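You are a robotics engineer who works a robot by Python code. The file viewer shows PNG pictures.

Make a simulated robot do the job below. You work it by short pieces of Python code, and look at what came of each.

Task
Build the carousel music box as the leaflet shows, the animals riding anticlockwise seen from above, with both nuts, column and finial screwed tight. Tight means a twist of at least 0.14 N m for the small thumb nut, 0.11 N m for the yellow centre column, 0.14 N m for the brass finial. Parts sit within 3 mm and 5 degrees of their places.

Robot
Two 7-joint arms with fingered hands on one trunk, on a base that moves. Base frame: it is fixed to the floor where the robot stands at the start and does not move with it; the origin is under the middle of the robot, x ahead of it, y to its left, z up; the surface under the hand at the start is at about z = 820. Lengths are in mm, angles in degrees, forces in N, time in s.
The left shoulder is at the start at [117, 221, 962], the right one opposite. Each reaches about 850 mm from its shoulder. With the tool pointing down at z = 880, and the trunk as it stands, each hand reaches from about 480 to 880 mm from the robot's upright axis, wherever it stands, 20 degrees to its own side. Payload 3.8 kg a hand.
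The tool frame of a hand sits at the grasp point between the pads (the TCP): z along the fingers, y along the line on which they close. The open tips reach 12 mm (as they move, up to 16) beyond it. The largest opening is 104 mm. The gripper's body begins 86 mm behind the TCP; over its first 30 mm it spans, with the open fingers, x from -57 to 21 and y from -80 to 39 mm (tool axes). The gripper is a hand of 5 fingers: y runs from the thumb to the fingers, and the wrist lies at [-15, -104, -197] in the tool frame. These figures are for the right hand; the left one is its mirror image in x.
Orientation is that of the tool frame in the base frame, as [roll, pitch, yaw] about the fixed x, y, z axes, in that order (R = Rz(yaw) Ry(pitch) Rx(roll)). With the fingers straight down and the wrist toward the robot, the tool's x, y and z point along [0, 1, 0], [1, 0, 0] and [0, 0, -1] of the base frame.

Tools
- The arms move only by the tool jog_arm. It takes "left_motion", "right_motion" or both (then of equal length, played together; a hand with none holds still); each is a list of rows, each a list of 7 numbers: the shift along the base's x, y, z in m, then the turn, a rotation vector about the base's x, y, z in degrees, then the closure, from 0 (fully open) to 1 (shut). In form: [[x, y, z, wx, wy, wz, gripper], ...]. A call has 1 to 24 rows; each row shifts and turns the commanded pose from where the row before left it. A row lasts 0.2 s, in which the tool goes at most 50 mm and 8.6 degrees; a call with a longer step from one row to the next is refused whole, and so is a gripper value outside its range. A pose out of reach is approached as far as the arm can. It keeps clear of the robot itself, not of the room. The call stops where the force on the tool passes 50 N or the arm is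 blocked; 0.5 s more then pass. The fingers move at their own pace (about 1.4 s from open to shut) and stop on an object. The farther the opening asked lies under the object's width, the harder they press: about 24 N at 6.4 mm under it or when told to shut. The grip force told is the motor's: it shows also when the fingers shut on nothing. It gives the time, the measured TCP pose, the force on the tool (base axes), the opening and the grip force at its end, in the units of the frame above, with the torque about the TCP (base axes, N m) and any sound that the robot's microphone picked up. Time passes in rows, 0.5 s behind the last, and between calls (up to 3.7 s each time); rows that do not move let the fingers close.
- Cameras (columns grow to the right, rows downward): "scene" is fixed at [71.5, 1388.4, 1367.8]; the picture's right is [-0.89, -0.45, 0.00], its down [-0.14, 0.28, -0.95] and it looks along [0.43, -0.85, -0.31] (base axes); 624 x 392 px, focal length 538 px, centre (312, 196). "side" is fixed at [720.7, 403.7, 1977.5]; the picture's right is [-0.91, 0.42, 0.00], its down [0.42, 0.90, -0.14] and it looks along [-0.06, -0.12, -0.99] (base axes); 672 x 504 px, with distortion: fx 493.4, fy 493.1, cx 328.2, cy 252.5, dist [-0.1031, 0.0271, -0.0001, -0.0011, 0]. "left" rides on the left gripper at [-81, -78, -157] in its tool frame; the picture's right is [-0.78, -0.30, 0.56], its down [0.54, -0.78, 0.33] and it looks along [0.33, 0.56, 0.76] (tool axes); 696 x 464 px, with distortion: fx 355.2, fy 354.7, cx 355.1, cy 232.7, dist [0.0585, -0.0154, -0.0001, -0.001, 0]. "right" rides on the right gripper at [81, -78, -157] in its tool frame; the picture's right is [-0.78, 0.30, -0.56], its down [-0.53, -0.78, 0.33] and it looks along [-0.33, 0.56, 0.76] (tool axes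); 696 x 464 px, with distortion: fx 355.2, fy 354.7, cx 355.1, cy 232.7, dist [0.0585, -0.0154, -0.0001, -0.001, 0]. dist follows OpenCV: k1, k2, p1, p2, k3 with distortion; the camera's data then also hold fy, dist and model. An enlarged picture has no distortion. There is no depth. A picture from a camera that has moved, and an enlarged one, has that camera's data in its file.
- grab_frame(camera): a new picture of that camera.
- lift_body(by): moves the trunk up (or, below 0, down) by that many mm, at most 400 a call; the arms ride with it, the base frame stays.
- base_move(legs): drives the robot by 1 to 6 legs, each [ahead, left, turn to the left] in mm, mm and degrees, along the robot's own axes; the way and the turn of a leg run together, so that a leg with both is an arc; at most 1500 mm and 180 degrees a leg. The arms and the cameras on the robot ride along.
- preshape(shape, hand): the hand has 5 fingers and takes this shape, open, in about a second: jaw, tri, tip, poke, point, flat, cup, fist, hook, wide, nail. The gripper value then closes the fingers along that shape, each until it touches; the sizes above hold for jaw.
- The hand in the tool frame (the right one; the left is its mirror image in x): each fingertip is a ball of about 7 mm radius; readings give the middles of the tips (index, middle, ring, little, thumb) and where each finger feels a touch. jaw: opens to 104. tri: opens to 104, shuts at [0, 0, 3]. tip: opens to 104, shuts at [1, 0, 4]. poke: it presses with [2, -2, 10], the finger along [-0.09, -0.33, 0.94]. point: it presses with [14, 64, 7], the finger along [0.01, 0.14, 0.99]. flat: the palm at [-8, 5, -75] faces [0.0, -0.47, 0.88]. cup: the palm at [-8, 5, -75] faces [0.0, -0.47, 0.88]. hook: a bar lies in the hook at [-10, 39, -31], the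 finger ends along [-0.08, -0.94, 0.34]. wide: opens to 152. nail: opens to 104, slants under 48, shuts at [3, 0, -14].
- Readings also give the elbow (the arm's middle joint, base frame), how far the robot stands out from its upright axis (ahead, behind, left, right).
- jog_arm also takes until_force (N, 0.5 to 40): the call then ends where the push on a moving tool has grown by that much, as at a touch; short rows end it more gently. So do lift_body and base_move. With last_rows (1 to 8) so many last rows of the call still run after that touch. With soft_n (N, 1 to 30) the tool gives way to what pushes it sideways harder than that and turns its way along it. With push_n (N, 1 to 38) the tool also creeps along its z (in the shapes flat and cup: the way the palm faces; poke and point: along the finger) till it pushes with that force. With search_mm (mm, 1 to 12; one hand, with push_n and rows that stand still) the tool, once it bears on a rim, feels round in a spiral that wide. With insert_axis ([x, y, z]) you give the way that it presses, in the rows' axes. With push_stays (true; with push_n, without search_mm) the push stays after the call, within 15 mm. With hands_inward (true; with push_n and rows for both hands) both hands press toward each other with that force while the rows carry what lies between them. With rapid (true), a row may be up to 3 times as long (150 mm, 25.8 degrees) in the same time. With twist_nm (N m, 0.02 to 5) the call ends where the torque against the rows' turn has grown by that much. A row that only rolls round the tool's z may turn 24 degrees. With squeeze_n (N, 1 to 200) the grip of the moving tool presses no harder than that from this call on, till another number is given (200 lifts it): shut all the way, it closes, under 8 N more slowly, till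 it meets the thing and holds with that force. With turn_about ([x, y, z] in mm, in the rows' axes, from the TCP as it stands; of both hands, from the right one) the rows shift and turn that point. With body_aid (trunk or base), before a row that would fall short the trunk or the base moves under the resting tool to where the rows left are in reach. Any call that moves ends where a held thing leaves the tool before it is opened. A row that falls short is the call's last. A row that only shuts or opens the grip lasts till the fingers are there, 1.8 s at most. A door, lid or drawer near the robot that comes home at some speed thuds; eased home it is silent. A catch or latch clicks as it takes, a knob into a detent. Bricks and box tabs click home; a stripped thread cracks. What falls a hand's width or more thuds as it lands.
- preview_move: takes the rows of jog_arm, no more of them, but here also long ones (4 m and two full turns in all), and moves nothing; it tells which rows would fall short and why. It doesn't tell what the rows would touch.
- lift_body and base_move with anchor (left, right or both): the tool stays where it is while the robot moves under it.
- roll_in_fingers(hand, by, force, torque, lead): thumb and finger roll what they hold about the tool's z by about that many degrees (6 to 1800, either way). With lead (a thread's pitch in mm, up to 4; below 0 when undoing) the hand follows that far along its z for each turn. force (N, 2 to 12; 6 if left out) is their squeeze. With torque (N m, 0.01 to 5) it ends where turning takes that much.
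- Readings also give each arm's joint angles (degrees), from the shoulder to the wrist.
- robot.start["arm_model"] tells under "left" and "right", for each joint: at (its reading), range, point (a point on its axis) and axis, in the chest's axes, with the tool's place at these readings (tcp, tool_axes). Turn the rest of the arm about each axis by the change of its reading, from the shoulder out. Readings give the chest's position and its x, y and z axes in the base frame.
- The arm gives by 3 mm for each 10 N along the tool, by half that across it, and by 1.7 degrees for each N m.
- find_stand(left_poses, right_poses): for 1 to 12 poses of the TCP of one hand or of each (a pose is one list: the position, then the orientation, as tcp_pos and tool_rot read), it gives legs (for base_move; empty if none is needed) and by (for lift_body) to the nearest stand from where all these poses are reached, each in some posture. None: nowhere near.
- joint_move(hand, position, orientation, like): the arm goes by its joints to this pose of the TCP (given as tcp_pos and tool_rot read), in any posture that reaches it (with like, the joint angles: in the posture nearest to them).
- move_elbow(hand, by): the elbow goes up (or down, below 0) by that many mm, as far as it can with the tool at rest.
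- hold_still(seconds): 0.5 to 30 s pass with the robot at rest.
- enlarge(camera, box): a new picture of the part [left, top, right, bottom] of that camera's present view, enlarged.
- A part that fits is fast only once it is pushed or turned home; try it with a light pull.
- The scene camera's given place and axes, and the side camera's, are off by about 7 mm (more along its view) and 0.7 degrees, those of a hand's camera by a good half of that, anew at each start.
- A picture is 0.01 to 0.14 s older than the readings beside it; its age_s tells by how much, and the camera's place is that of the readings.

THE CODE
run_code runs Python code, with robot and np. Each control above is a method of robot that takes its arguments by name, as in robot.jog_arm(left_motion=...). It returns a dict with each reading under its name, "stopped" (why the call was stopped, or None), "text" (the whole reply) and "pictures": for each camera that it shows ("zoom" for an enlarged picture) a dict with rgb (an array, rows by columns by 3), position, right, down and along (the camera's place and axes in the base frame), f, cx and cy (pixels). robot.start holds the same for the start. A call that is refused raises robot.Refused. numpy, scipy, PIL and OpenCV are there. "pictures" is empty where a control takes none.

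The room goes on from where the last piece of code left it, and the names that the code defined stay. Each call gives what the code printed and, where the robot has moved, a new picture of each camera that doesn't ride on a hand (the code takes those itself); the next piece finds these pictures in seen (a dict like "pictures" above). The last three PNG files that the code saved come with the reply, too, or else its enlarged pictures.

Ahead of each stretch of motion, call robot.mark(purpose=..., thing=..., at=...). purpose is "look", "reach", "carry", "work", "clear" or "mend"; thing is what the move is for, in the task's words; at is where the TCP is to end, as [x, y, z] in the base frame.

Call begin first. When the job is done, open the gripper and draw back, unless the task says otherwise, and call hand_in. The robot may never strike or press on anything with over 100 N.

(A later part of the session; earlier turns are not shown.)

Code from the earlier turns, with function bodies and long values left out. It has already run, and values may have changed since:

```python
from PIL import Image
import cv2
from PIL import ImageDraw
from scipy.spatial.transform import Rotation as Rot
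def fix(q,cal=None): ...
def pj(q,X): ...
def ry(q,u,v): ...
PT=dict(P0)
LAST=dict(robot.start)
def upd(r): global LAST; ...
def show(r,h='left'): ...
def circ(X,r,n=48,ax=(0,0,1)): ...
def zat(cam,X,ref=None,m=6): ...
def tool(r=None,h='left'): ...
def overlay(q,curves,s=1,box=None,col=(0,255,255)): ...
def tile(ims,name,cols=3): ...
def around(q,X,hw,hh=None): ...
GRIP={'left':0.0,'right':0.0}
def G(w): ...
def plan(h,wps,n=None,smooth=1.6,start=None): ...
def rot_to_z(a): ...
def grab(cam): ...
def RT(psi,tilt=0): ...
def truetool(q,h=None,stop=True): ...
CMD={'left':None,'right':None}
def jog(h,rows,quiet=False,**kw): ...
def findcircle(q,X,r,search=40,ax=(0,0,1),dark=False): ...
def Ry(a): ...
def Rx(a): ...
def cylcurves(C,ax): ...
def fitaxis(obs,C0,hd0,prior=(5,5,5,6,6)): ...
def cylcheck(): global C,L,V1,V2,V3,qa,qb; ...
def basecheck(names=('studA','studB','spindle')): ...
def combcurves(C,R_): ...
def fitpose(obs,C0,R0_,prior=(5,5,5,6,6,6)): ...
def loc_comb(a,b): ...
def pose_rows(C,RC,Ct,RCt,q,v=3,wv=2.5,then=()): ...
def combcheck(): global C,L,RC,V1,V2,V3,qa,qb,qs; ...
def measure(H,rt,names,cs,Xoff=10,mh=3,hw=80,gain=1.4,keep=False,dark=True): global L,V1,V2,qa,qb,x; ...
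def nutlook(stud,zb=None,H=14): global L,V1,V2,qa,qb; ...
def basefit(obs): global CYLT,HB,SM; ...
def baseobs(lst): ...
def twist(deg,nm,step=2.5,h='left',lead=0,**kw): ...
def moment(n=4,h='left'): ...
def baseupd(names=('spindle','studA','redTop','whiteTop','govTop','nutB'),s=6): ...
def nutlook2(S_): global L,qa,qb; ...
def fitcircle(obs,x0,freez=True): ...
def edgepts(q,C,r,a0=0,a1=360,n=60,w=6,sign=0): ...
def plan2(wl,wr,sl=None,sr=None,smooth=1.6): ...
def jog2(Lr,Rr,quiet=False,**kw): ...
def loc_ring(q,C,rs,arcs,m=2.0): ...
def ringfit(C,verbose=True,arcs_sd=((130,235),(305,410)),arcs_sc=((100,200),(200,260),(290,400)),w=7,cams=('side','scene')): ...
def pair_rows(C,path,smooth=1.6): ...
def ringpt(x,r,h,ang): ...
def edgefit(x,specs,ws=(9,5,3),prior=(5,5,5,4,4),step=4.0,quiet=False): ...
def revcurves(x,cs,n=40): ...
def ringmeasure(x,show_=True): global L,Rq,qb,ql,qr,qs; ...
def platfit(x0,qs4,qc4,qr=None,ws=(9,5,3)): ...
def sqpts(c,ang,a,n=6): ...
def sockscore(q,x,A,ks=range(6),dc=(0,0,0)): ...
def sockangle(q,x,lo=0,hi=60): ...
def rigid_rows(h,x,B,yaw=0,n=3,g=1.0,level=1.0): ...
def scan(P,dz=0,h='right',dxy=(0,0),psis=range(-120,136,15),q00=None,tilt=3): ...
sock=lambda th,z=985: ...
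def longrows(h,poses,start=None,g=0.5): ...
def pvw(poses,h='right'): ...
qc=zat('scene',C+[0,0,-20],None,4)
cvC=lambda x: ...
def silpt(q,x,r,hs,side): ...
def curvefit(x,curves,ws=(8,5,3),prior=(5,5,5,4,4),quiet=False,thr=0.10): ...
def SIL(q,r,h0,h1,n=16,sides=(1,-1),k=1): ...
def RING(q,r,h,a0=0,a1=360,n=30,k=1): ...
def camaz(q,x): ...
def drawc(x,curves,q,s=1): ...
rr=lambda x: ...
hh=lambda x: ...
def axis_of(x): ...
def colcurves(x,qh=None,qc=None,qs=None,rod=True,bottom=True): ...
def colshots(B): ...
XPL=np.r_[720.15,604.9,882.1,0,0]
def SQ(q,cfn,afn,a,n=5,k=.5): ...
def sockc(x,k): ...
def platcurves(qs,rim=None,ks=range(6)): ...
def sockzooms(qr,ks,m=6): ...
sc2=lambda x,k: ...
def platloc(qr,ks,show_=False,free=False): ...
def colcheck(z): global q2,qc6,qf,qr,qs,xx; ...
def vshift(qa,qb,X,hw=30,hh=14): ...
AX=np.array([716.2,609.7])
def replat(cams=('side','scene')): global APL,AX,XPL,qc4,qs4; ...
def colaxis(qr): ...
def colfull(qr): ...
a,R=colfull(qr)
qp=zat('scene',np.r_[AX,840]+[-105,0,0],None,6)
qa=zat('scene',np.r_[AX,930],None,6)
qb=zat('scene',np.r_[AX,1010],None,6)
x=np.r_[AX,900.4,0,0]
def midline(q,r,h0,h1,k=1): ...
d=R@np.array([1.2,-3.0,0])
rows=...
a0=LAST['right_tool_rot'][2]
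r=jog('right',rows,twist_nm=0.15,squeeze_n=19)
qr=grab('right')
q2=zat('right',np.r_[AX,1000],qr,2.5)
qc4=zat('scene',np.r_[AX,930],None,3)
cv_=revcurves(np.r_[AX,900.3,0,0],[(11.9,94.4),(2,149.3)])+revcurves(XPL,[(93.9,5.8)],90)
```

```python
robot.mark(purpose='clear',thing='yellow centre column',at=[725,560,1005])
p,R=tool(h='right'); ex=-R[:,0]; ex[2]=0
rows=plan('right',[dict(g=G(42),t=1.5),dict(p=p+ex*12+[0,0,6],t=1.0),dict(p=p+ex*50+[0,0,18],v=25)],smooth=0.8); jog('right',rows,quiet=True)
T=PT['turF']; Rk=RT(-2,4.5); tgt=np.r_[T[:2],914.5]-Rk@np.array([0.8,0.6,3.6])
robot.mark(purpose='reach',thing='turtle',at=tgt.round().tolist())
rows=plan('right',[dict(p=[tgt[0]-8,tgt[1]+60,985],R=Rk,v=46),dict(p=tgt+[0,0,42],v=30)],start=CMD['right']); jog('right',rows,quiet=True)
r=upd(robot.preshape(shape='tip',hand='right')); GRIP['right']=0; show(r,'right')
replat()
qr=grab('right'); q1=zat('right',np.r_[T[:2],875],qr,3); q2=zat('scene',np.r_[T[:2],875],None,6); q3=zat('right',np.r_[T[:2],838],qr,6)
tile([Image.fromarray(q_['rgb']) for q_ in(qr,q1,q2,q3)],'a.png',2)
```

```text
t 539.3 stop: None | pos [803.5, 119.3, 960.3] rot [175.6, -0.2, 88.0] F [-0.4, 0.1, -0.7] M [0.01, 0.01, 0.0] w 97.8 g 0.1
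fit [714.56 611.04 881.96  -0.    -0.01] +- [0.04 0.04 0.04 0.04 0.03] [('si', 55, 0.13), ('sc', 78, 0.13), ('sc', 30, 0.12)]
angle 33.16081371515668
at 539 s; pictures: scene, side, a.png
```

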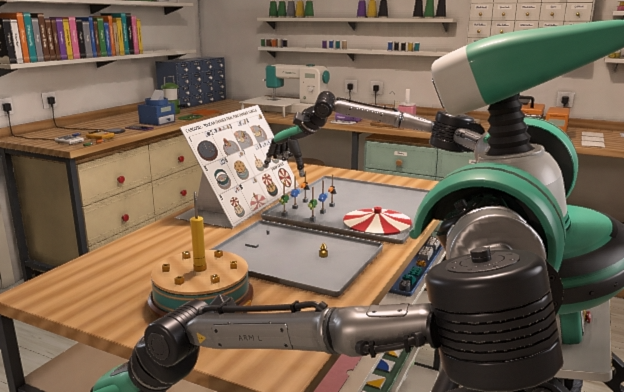

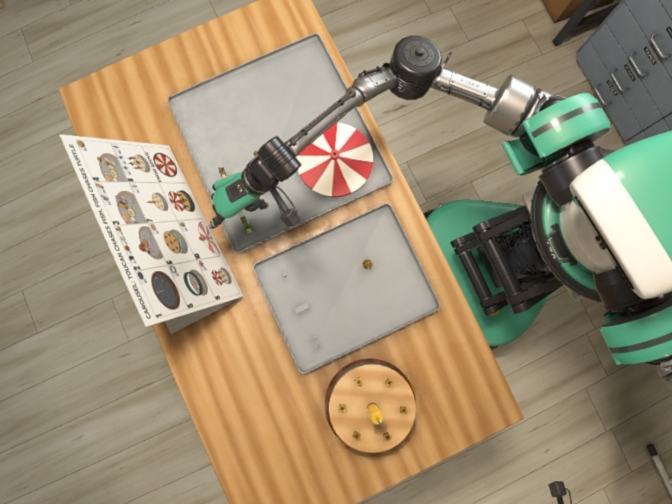

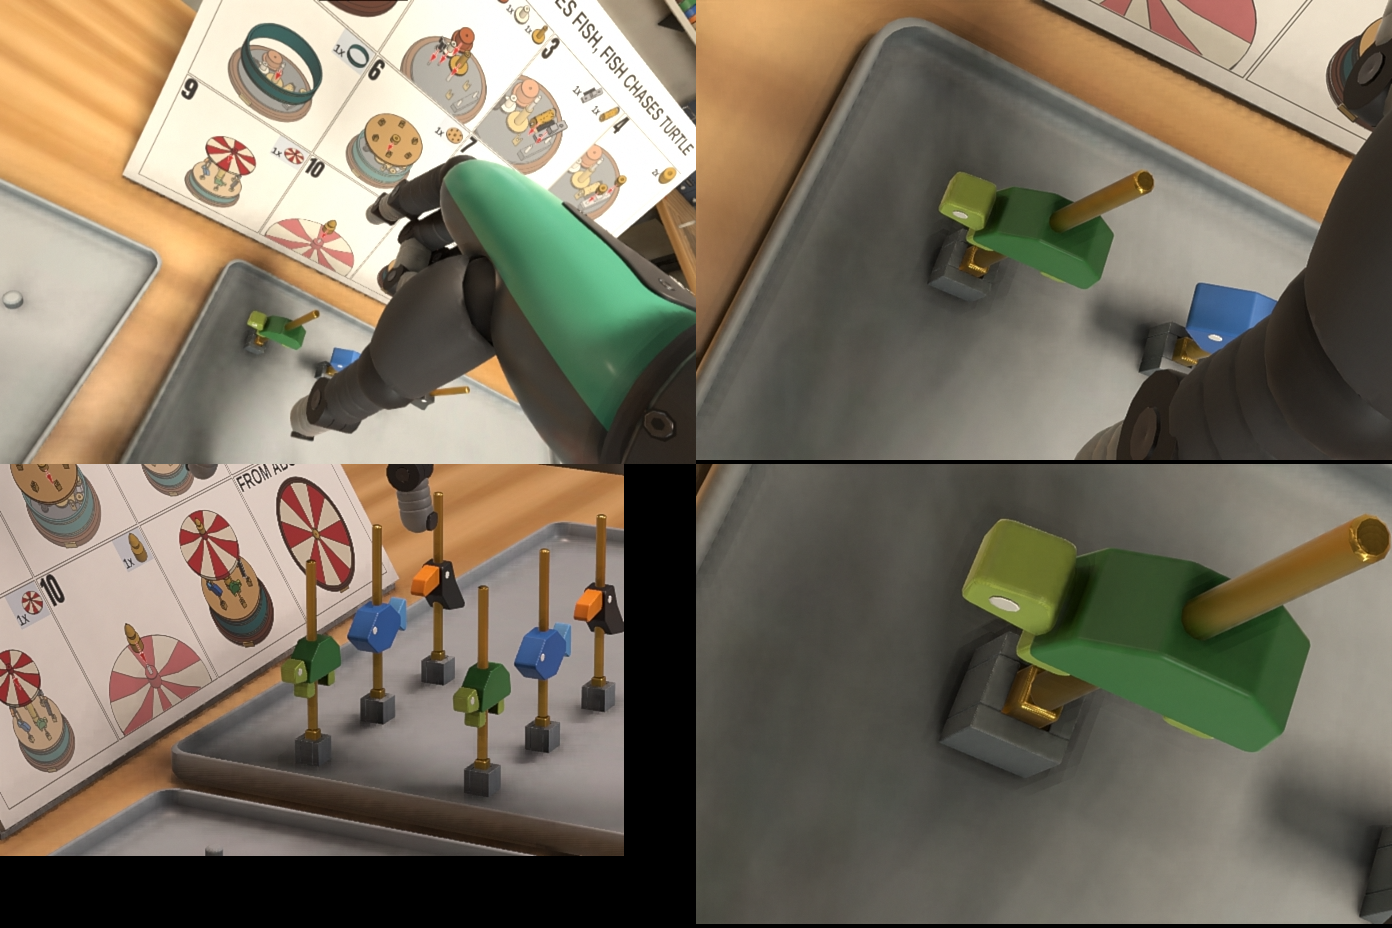

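```python
xA=np.r_[T[:2],824.2,0,0]
qt=zat('right',np.r_[T[:2],905],qr,6); qb=zat('right',np.r_[T[:2],836],qr,6)
cur=SIL(qt,lambda x:x[5],70,95,14,k=.6)+RING(qt,lambda x:x[5],lambda x:x[6],camaz(qt,xA)+100,camaz(qt,xA)+260,14,k=.5)+SIL(q2,lambda x:x[5],70,95,12,k=.6)+SIL(q2,lambda x:x[5],20,34,8,k=.6)
xa=curvefit(np.r_[xA,2.2,99.5],cur,ws=(10,6,3),prior=(3,3,.01,.05,.05,.5,2))
def boxedges(x,yaw,a,h0,h1,n=8):
    Q=rot_to_z(axis_of(x)).T@Rot.from_euler('z',yaw,degrees=True).as_matrix(); cs=np.array([[a,a],[-a,a],[-a,-a],[a,-a]]); t=np.linspace(0,1,n)[:,None]; E=[]
    for i in range(4):
        c0,c1=cs[i],cs[(i+1)%4]
        for h in(h0,h1): E.append(np.c_[c0+(c1-c0)*t,np.full(n,h)])
        E.append(np.c_[np.tile(c0,(n,1)),h0+(h1-h0)*t])
    return [x[:3]+e@Q.T for e in E]
cv_=boxedges(xa,0.8,3.0,12,16,5)+boxedges(xa,0.8,6.4,0,12,5)
tile([drawc(xa,cur,qt),overlay(qb,cv_,3,around(qb,np.r_[T[:2],834],110,76)),overlay(q2,cv_+[fn(xa) for q_,fn in cur if q_ is q2],3,around(q2,np.r_[T[:2],850],110,76))],'a.png',2)
```

```text
fit [803.4  119.98 824.2   -0.02  -0.01   2.36 100.93] +- [0.13 0.18 0.01 0.06 0.05 0.03 0.35] [('ri', 14, 0.01), ('ri', 14, -0.06), ('ri', 14, 0.02), ('sc', 12, 0.03), ('sc', 12, 0.04), ('sc', 8, -0.05), ('sc', 8, 0.02)]
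at 539 s; pictures: a.png
```

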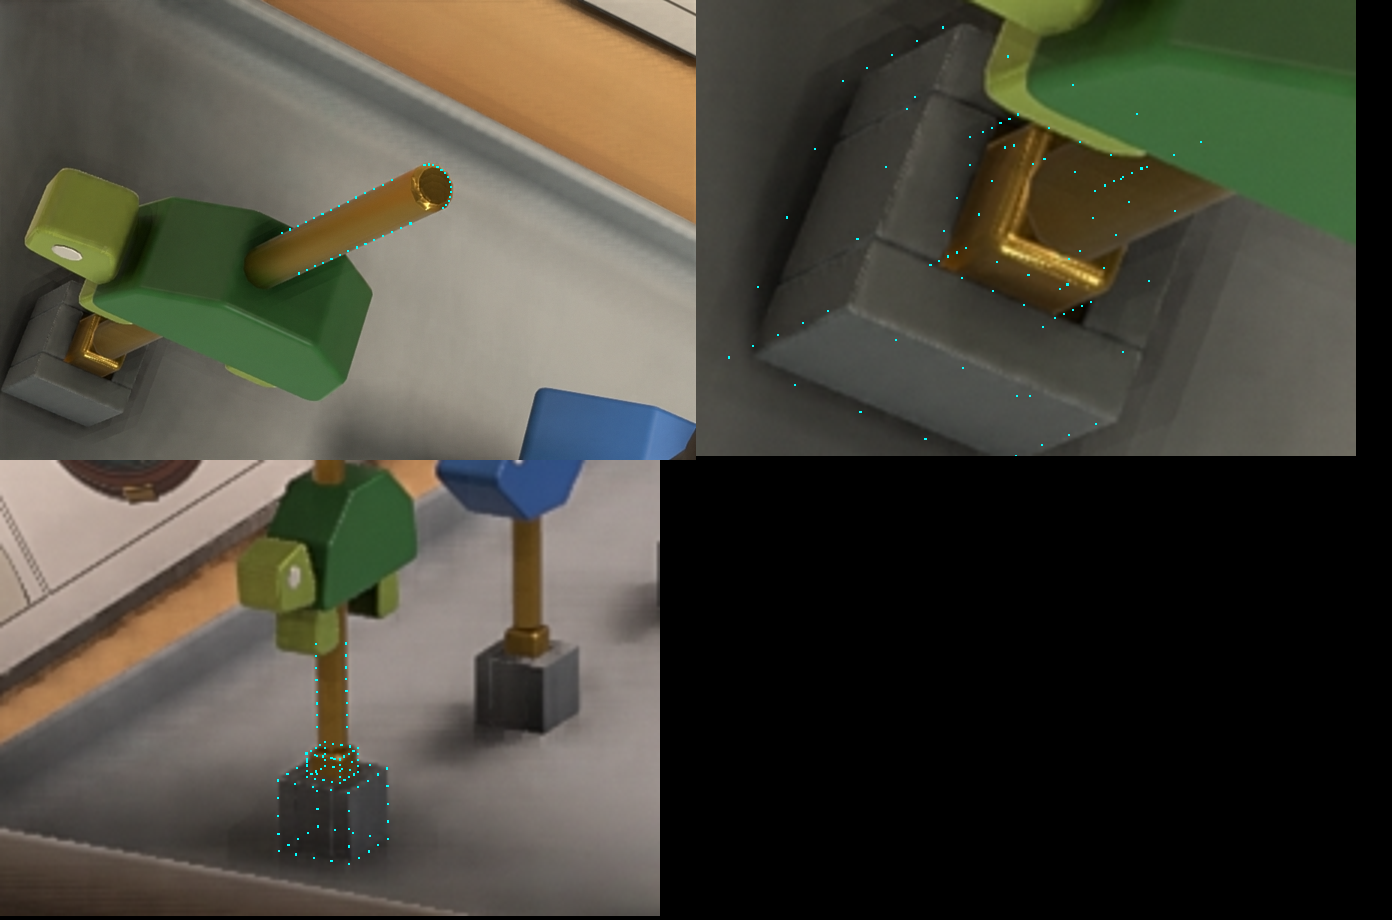

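```python
PINA=np.array([0.9,0.6,3.6]); RP=2.4
def polefit(name,show_=True):
    """pole on the tray: offset in the tool frame at the pinch height"""
    global qr,qt,qc,xa
    T=PT[name]; qr=grab('right'); x=np.r_[T[:2],824.2,0,0]
    qt=zat('right',np.r_[T[:2],905],qr,4); qb=zat('right',np.r_[T[:2],832],qr,6); az=camaz(qt,x)
    (u,v),s=findcircle(qt,np.r_[T[:2],924.2],1.75,35); c,d=ry(qt,u,v); top=c+d*(924.2-c[2])/d[2]; x[:2]=top[:2]
    p,R=truetool(qr); a=R.T@(np.r_[top[:2],p[2]-3.6]-p); print('top',top,round(s,2),'pole in tool',a,'tips',np.array(LAST['right_fingertips'])[[0,4]].tolist())
    cv_=[fn(x) for q_,fn in SIL(qt,RP,70,97,14)]+revcurves(x,[(1.75,100)],16)+boxedges(x,0.8,3.0,12,16,4)
    qc=zat('scene',np.r_[T[:2],890],None,6)
    if show_: tile([overlay(qt,cv_),overlay(qb,cv_+boxedges(x,0.8,6.3,0,12,5)),overlay(qc,cv_)],'a.png',2)
    return a,R
tgt=np.r_[T[:2],914.5]-Rk@PINA
rows=plan('right',[dict(p=tgt+[0,0,20],R=Rk,g=G(30),t=4),dict(p=tgt,g=G(16),t=3)],smooth=1.2); jog('right',rows)
a,R=polefit('turF')
```

```text
t 541.7 stop: None | pos [804.6, 118.5, 916.5] rot [175.4, 0.1, 88.0] F [-0.3, 0.6, 0.2] M [0.01, -0.01, 0.04] w 16.9 g 0.2
  > right_touch: [[0.9, 1.6, 0.6], -, -, -, [0.0, -4.4, 0.6]]
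  read-cmd [ 1.82  1.59 -1.28]
top [805.64 118.98 924.2 ] 1.25 pole in tool [ 0.16 -0.53  3.57] tips [[1.8, 6.9, 1.5], [1.2, -10.3, 1.4]]
at 542 s; pictures: scene, side, a.png
```

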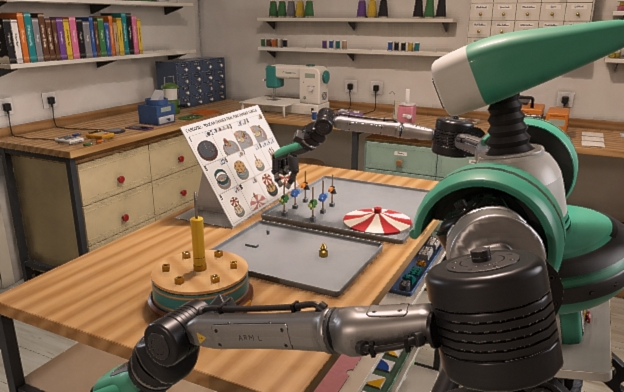

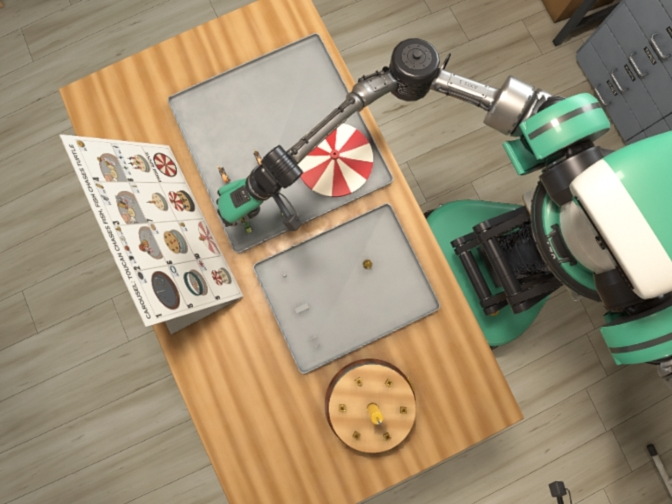

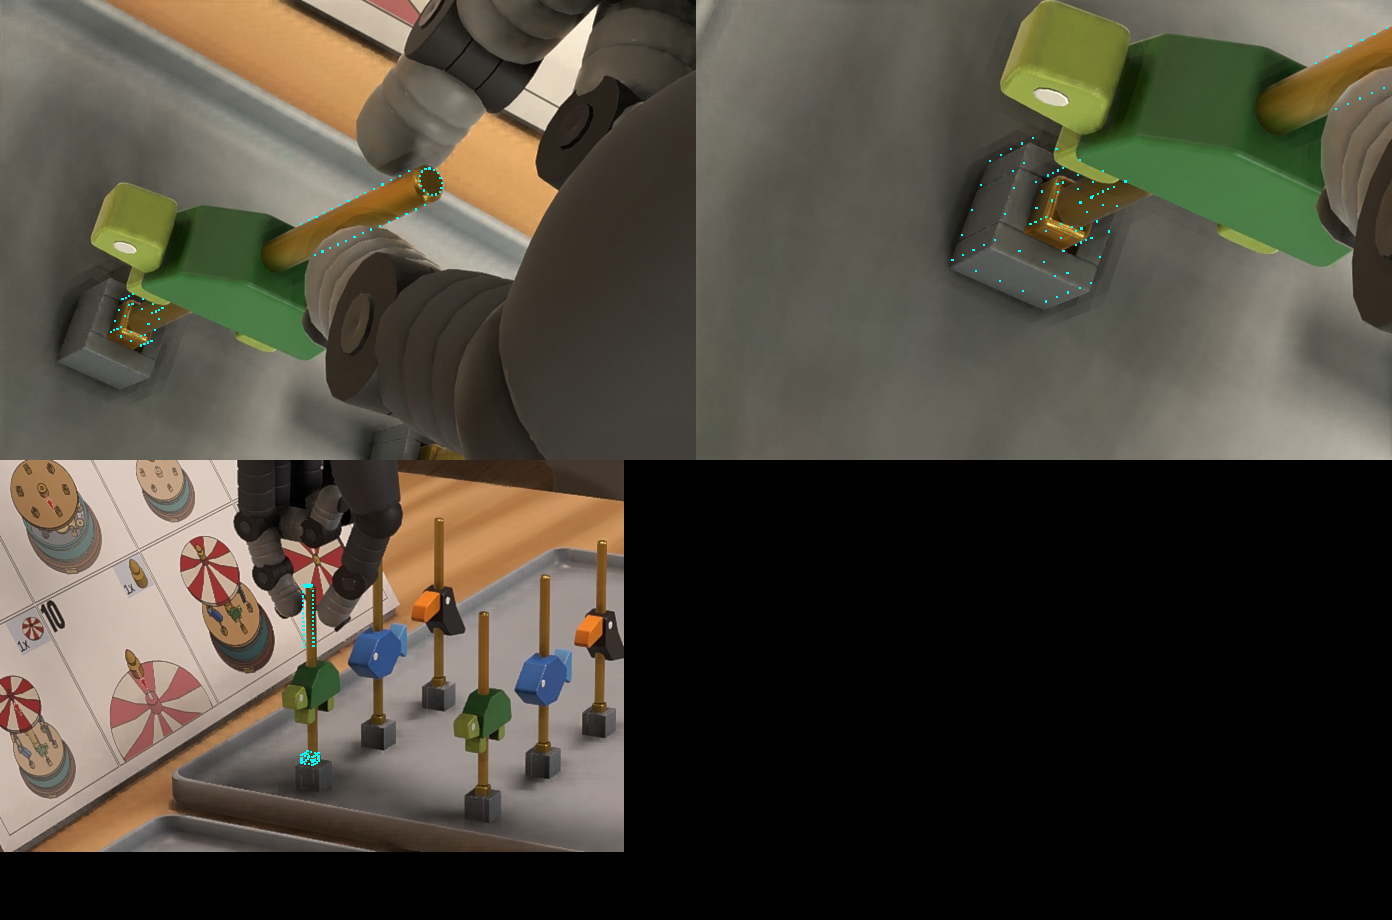

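```python
def pinch(a,R,sq=8):
    d=R@np.r_[(a-PINA)[:2],0]; d[2]=0
    r=jog('right',[[*(d/1000),0,0,0,GRIP['right']],[0,0,0,0,0,0,GRIP['right']],[0,0,0,0,0,0,1.0]],squeeze_n=sq); return r
r=pinch(a,R)
a,R=polefit('turF')
```

```text
t 543.7 stop: None | pos [802.0, 118.2, 918.6] rot [175.4, 0.1, 88.0] F [-0.1, 2.0, -0.1] M [0.01, 0.02, 0.0] w 0.1 g 3.8
  > left_mean force: [0.06, 0.07, 0.01]
  > right_touch: [[0.2, 1.4, 4.0], -, -, -, [-2.1, -1.0, 3.0]]
  read-cmd [0.37 1.99 0.82]
top [805.3 113.2 924.2] 0.87 pole in tool [-7.24  1.94  3.79] tips [[2.7, 3.7, 4.5], [1.2, -6.3, 2.0]]
at 544 s; pictures: scene, side, a.png
```

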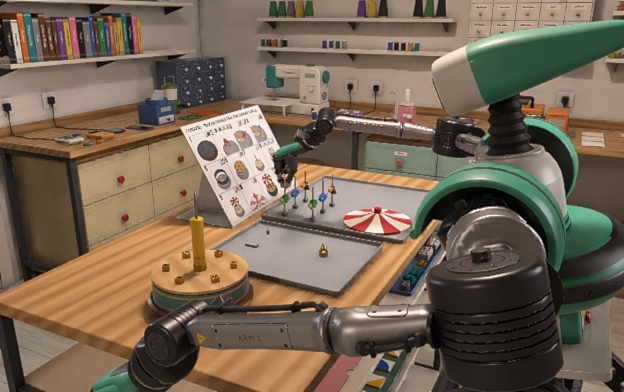

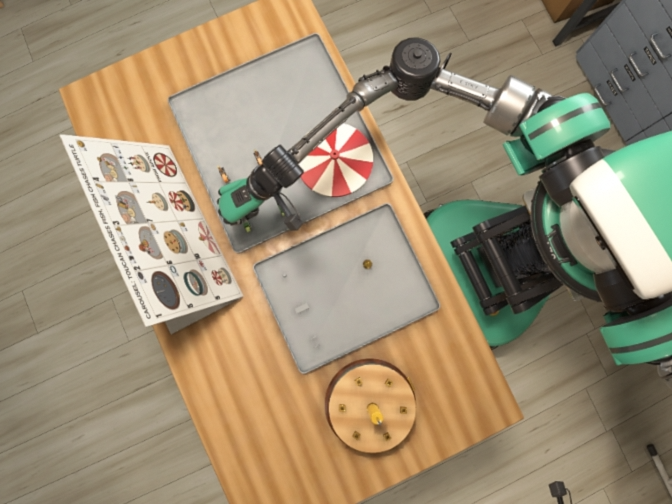

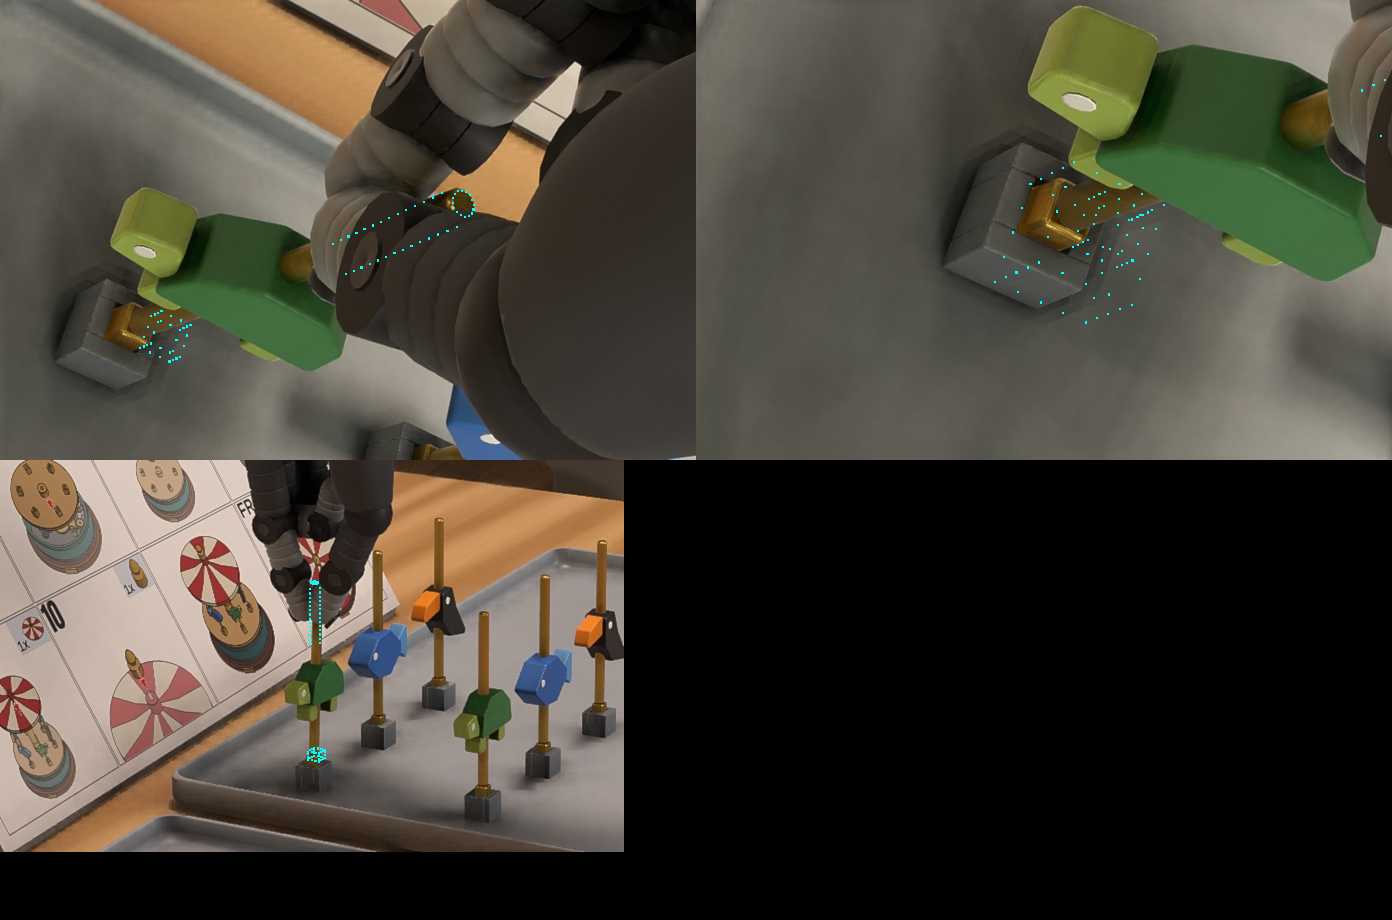

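```python
robot.mark(purpose='mend',thing='turtle',at=[803,117,918])
r=jog('right',[[0,0,0,0,0,0,G(20)],[0,0,0,0,0,0,G(20)]])
a,R=polefit('turF')
qf=zat('right',truetool(qr)[0]+R@[0,0,0],qr,6); p,R=truetool(qr); ft=np.array(LAST['right_fingertips'])
def ballcurve(q,c,r,n=24):
    v=fix(q)['position']-c; return circ(c,r,ax=v/np.linalg.norm(v))
overlay(qf,[ballcurve(qf,p+R@ft[i],6.5) for i in(0,4)],1.5).save('b.png')
```

```text
t 544.9 stop: None | pos [802.5, 117.1, 916.9] rot [175.4, 0.1, 88.0] F [-0.3, 0.2, -0.4] M [0.0, -0.02, 0.0] w 19.6 g 0.0
  > left_mean force: [0.02, 0.14, 0.07]
  read-cmd [ 0.87  0.89 -0.88]
top [806.02 114.51 924.2 ] 1.43 pole in tool [-4.43  1.63  3.75] tips [[0.1, 17.7, 3.8], [0.8, -18.5, 2.7]]
at 545 s; pictures: scene, side, a.png, b.png
```

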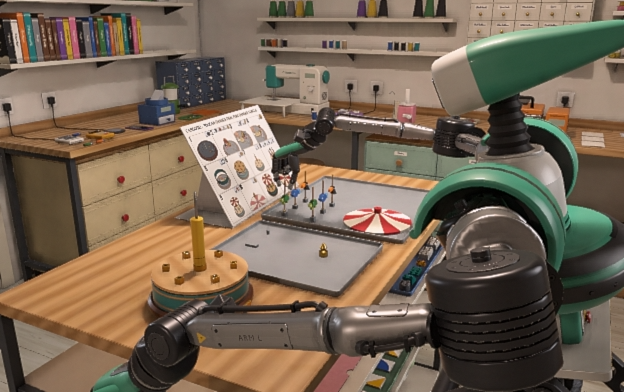

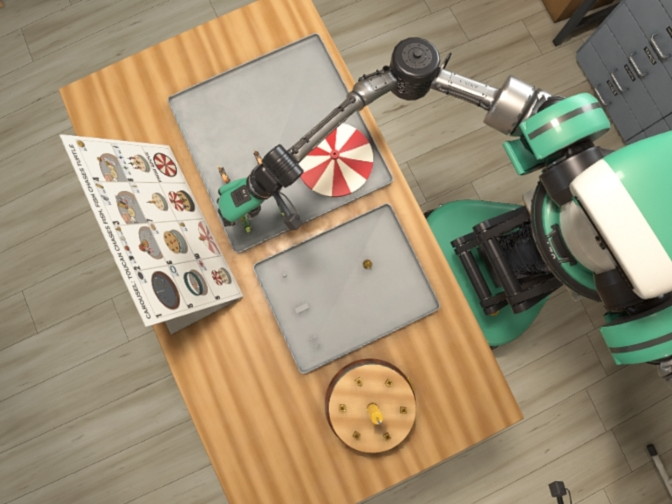

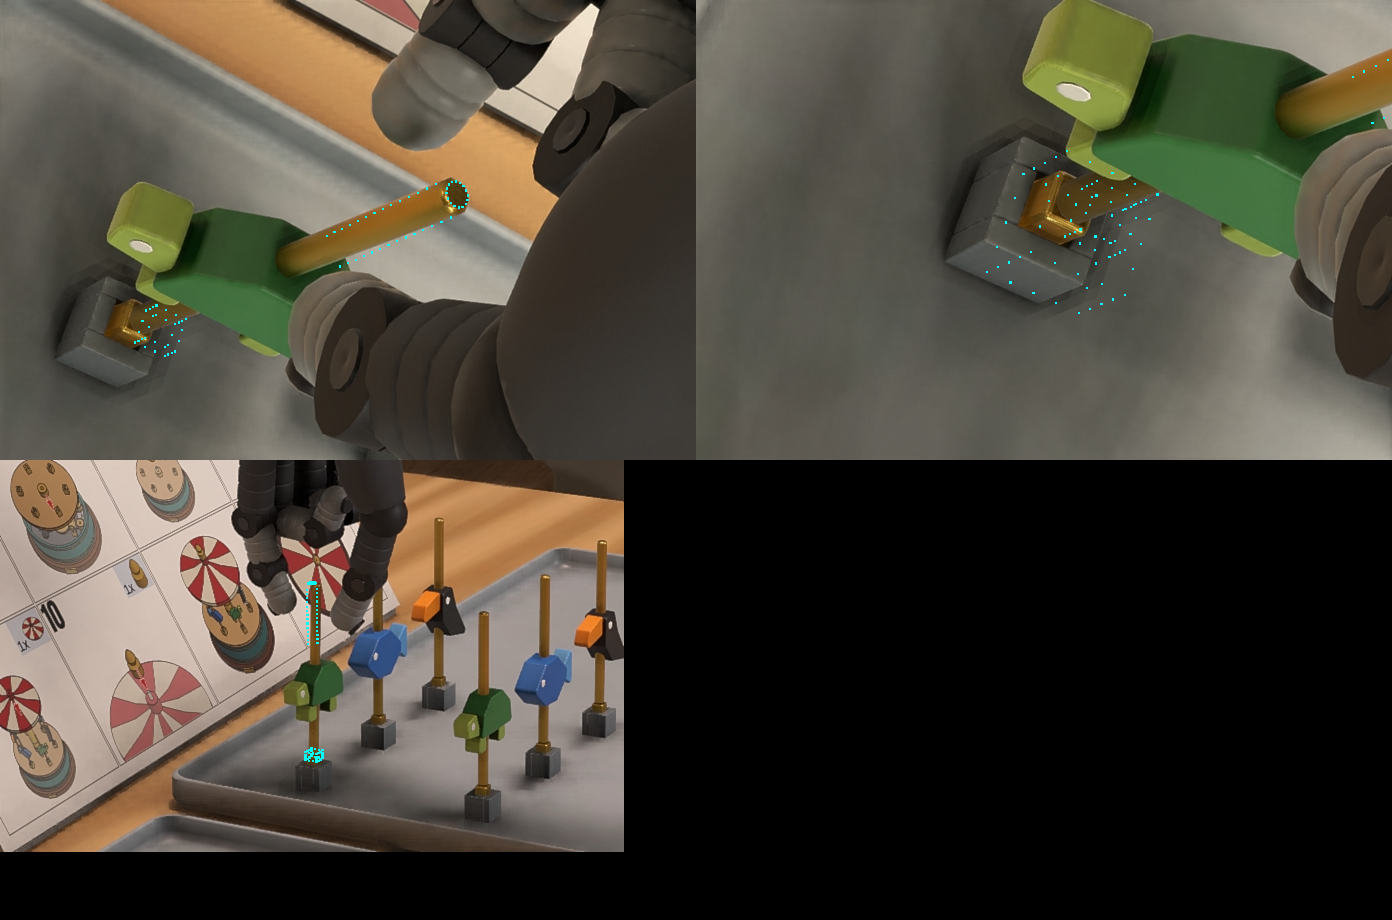

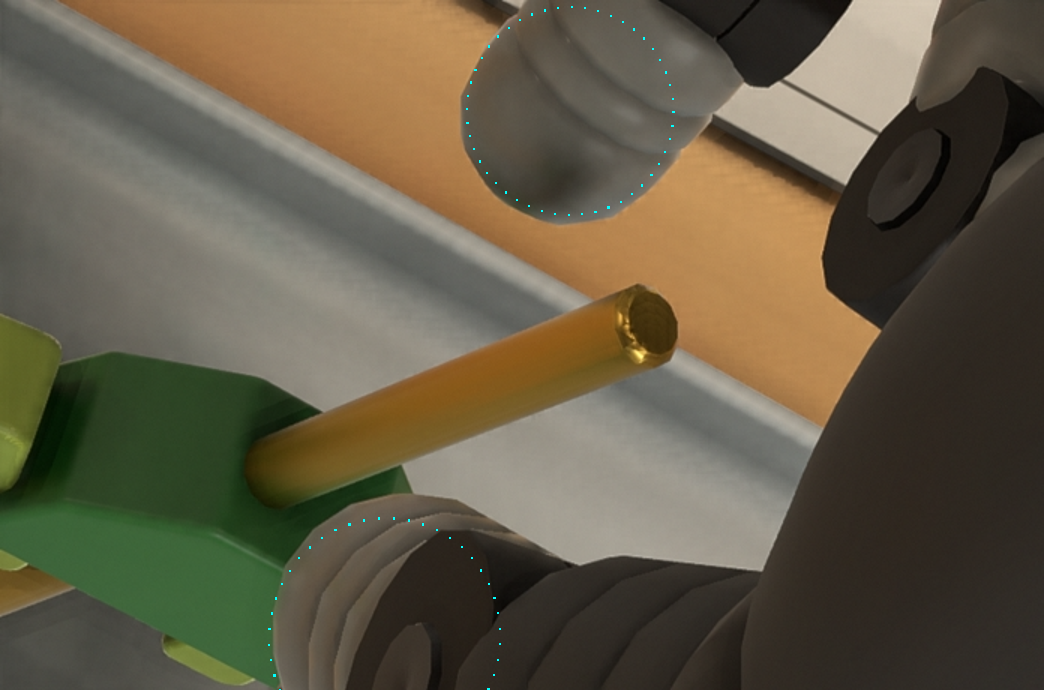

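```python
def polefit2(name,guess=None):
    global qr,qt,qc,xa
    T=PT[name]; qr=grab('right'); x=np.r_[T[:2],824.2,0,0]; G0=np.r_[guess if guess is not None else T[:2],924.2]
    qt=zat('right',G0-[0,0,12],qr,5); qb=zat('right',np.r_[T[:2],832],qr,6)
    (u,v),s=findcircle(qt,G0,1.75,40); c,d=ry(qt,u,v); top=c+d*(924.2-c[2])/d[2]
    # the holder's top, for the camera's own offset
    cur=SQ(qb,lambda x:x[:3]+[0,0,12],lambda x:0.8,6.3,n=7,k=.8); az=camaz(qb,x); cur=[c_ for j,c_ in enumerate(cur) if np.cos(np.radians(0.8+90*j-az))>0.15]
    xh=curvefit(x,cur,ws=(10,6,3),prior=(2,2,.01,.01,.01),quiet=True,thr=0.04)
    tl=np.degrees((top[:2]-xh[:2])/100); x=np.r_[xh[:3],tl]
    p,R=truetool(qr); a=R.T@(x[:3]+axis_of(x)*(p[2]-3.6-x[2])-p); print('top',top,round(s,2),'holder',xh[:2],'lean',tl,'pole in tool',a,'tips',np.array(LAST['right_fingertips'])[[0,4]].tolist())
    cv_=[fn(x) for q_,fn in SIL(qt,RP,70,97,14)]+revcurves(x,[(1.75,100)],16)+boxedges(x,0.8,3.0,12,16,4)
    qc=zat('scene',np.r_[T[:2],890],None,6); xa=x
    tile([overlay(qt,cv_),overlay(qb,cv_+boxedges(xh,0.8,6.3,0,12,5)),overlay(qc,cv_)],'a.png',2)
    return a,R
PINA=np.array([1.05,0.6,3.6])
d=R@np.array([-4.9,0.9,0]); d[2]=0
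r=jog('right',[[*(d/2000),0,0,0,G(20)]]*2)
a,R=polefit2('turF',[805.5,114.3])
```

```text
t 545.6 stop: None | pos [802.5, 112.4, 917.5] rot [175.4, 0.1, 88.0] F [-0.3, -0.8, 0.9] M [0.0, -0.02, -0.01] w 19.6 g 0.0
  read-cmd [ 0.14  1.12 -0.28]
top [805.27 113.19 924.2 ] 1.22 holder [804.4  118.91] lean [ 0.5  -3.28] pole in tool [1.26 0.89 3.83] tips [[0.1, 17.7, 3.8], [0.8, -18.5, 2.7]]
at 546 s; pictures: scene, side, a.png
```

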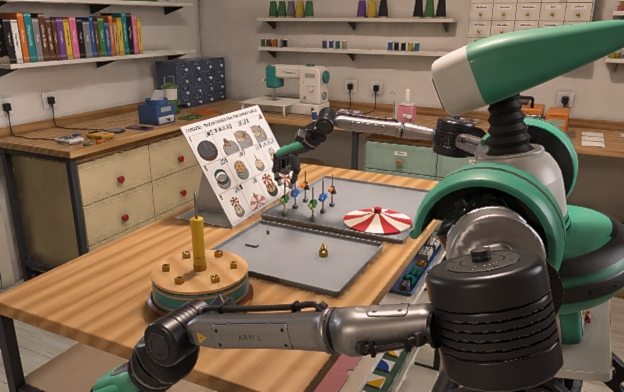

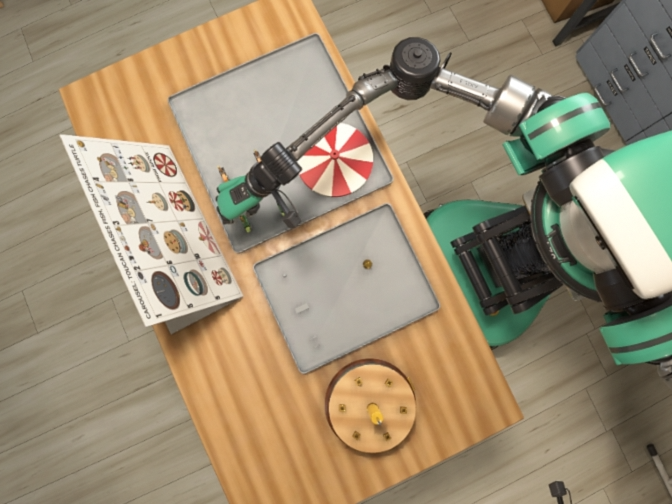

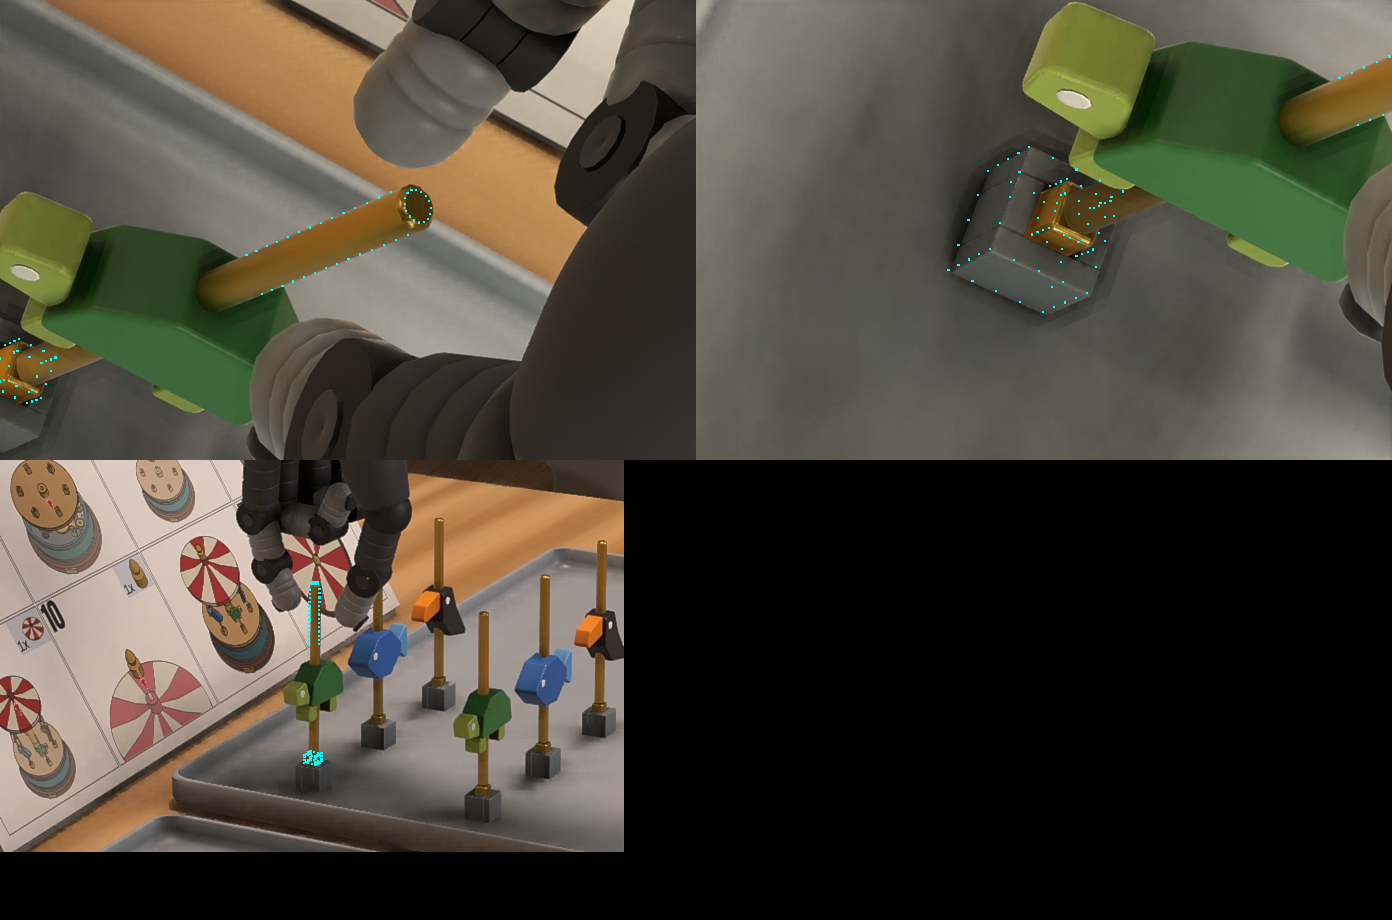

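```python
r=jog('right',[[0,0,0,0,0,0,1.0]],squeeze_n=5); print(r['right_fingertips'])
qr=grab('right'); p,R=truetool(qr); qt=zat('right',p,qr,5); qc=zat('scene',np.r_[T[:2],890],None,6)
cv_=[fn(xa) for q_,fn in SIL(qt,RP,70,97,14)]+revcurves(xa,[(1.75,100)],16)
tile([overlay(qt,cv_),overlay(qc,cv_)],'a.png',2)
```

```text
t 547.1 stop: None | pos [802.1, 112.6, 917.4] rot [175.4, 0.1, 88.0] F [-0.1, -0.9, 0.4] M [0.02, 0.0, 0.0] w 0.1 g 3.3
  > left_mean force: [-0.3, 0.2, -0.16]
  read-cmd [-0.26  1.32 -0.38]
[[1.9, 5.3, 3.9], [-9.1, -2.8, -52.1], [-24.2, -7.0, -61.5], [-36.9, -7.6, -66.1], [-0.2, -3.9, 3.2]]
at 547 s; pictures: scene, side, a.png
```

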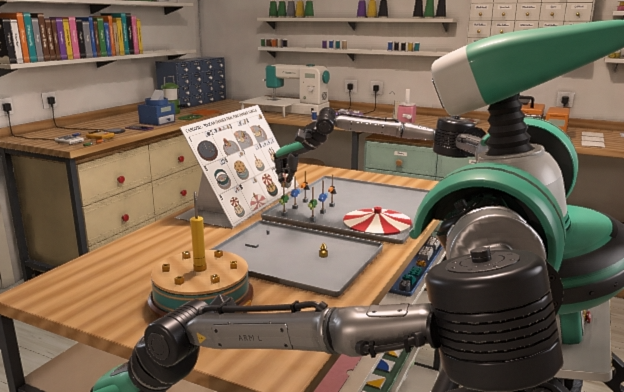

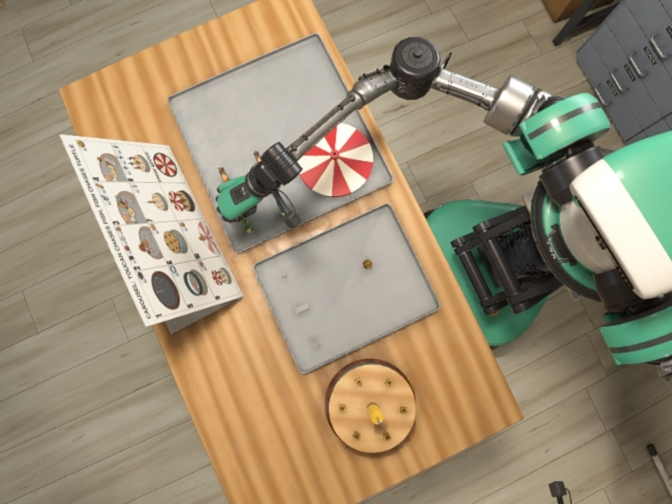

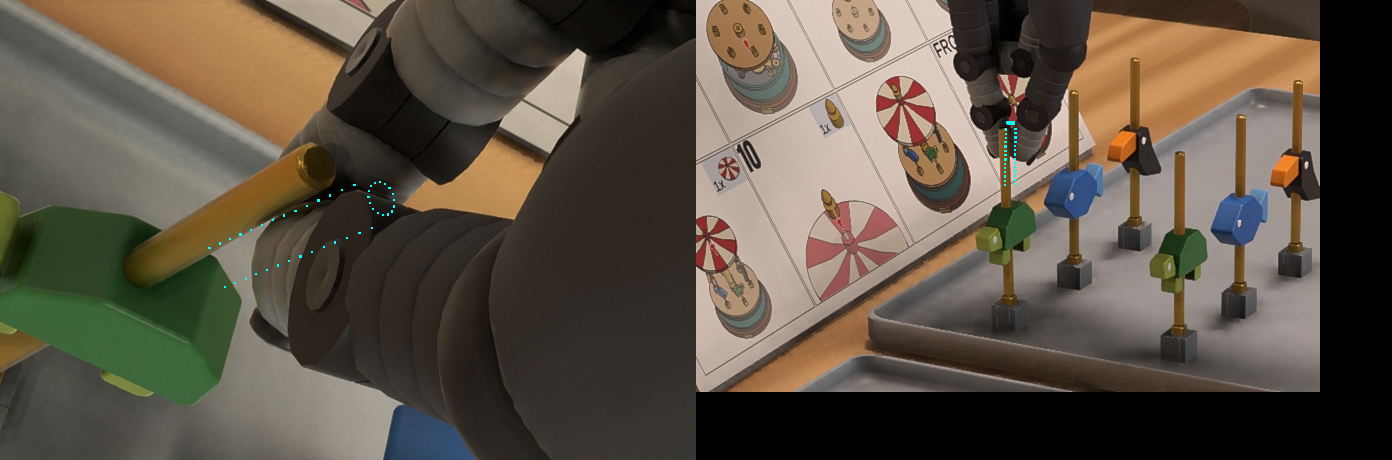

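```python
p,R=tool(h='right'); qh=zat('scene',p+[-40,0,70],None,5)
def toolpts(P): return p+np.array(P)@R.T
rod=toolpts([[0,-66+s,z] for s in(-2.85,2.85) for z in np.arange(-104,-49,3.)]); body=toolpts([[0,-66+s,z] for s in(-12,12) for z in np.arange(-49,10,3.)])
grid=toolpts([[0,y,z] for y in range(-100,61,20) for z in range(-140,21,20)])
im=overlay(qh,[rod,body,grid],2); im.save('a.png')
def sideview(q,c,half=(32,52),s=7,xoff=0,hc=52):
    # picture of the plane x=c.x+xoff: right=-y, up=z
    gy_=(np.arange(int(2*half[0]*s))+.5)/s-half[0]; gz=half[1]-(np.arange(int(2*half[1]*s))+.5)/s; Y,Z_=np.meshgrid(gy_,gz)
    P=np.stack([np.full(Y.size,c[0]+xoff),c[1]-Y.ravel(),824.2+hc+Z_.ravel()],1); E=pj(q,P).reshape(*Y.shape,2).astype(np.float32)-.5
    im=Image.fromarray(cv2.remap(q['rgb'],E[...,0],E[...,1],cv2.INTER_CUBIC)); d=ImageDraw.Draw(im)
    for h in range(0,101,10): y=(half[1]+hc-h)*s; d.line([0,y,10,y],fill=(255,0,0)); d.text((12,y-5),str(h),fill=(255,255,0))
    for k in range(-30,31,10): x=(half[0]-k)*s; d.line([x,0,x,10],fill=(255,0,0)); d.text((x-6,12),str(k),fill=(255,255,0))
    return im
ims=[]
for n in('turN','fishN','touN'):
    q=zat('scene',np.r_[PT[n][:2],876],None,6); ims.append(sideview(q,PT[n],xoff=-6))
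tile(ims,'b.png',3)
```

```text
at 547 s; pictures: a.png, b.png
```

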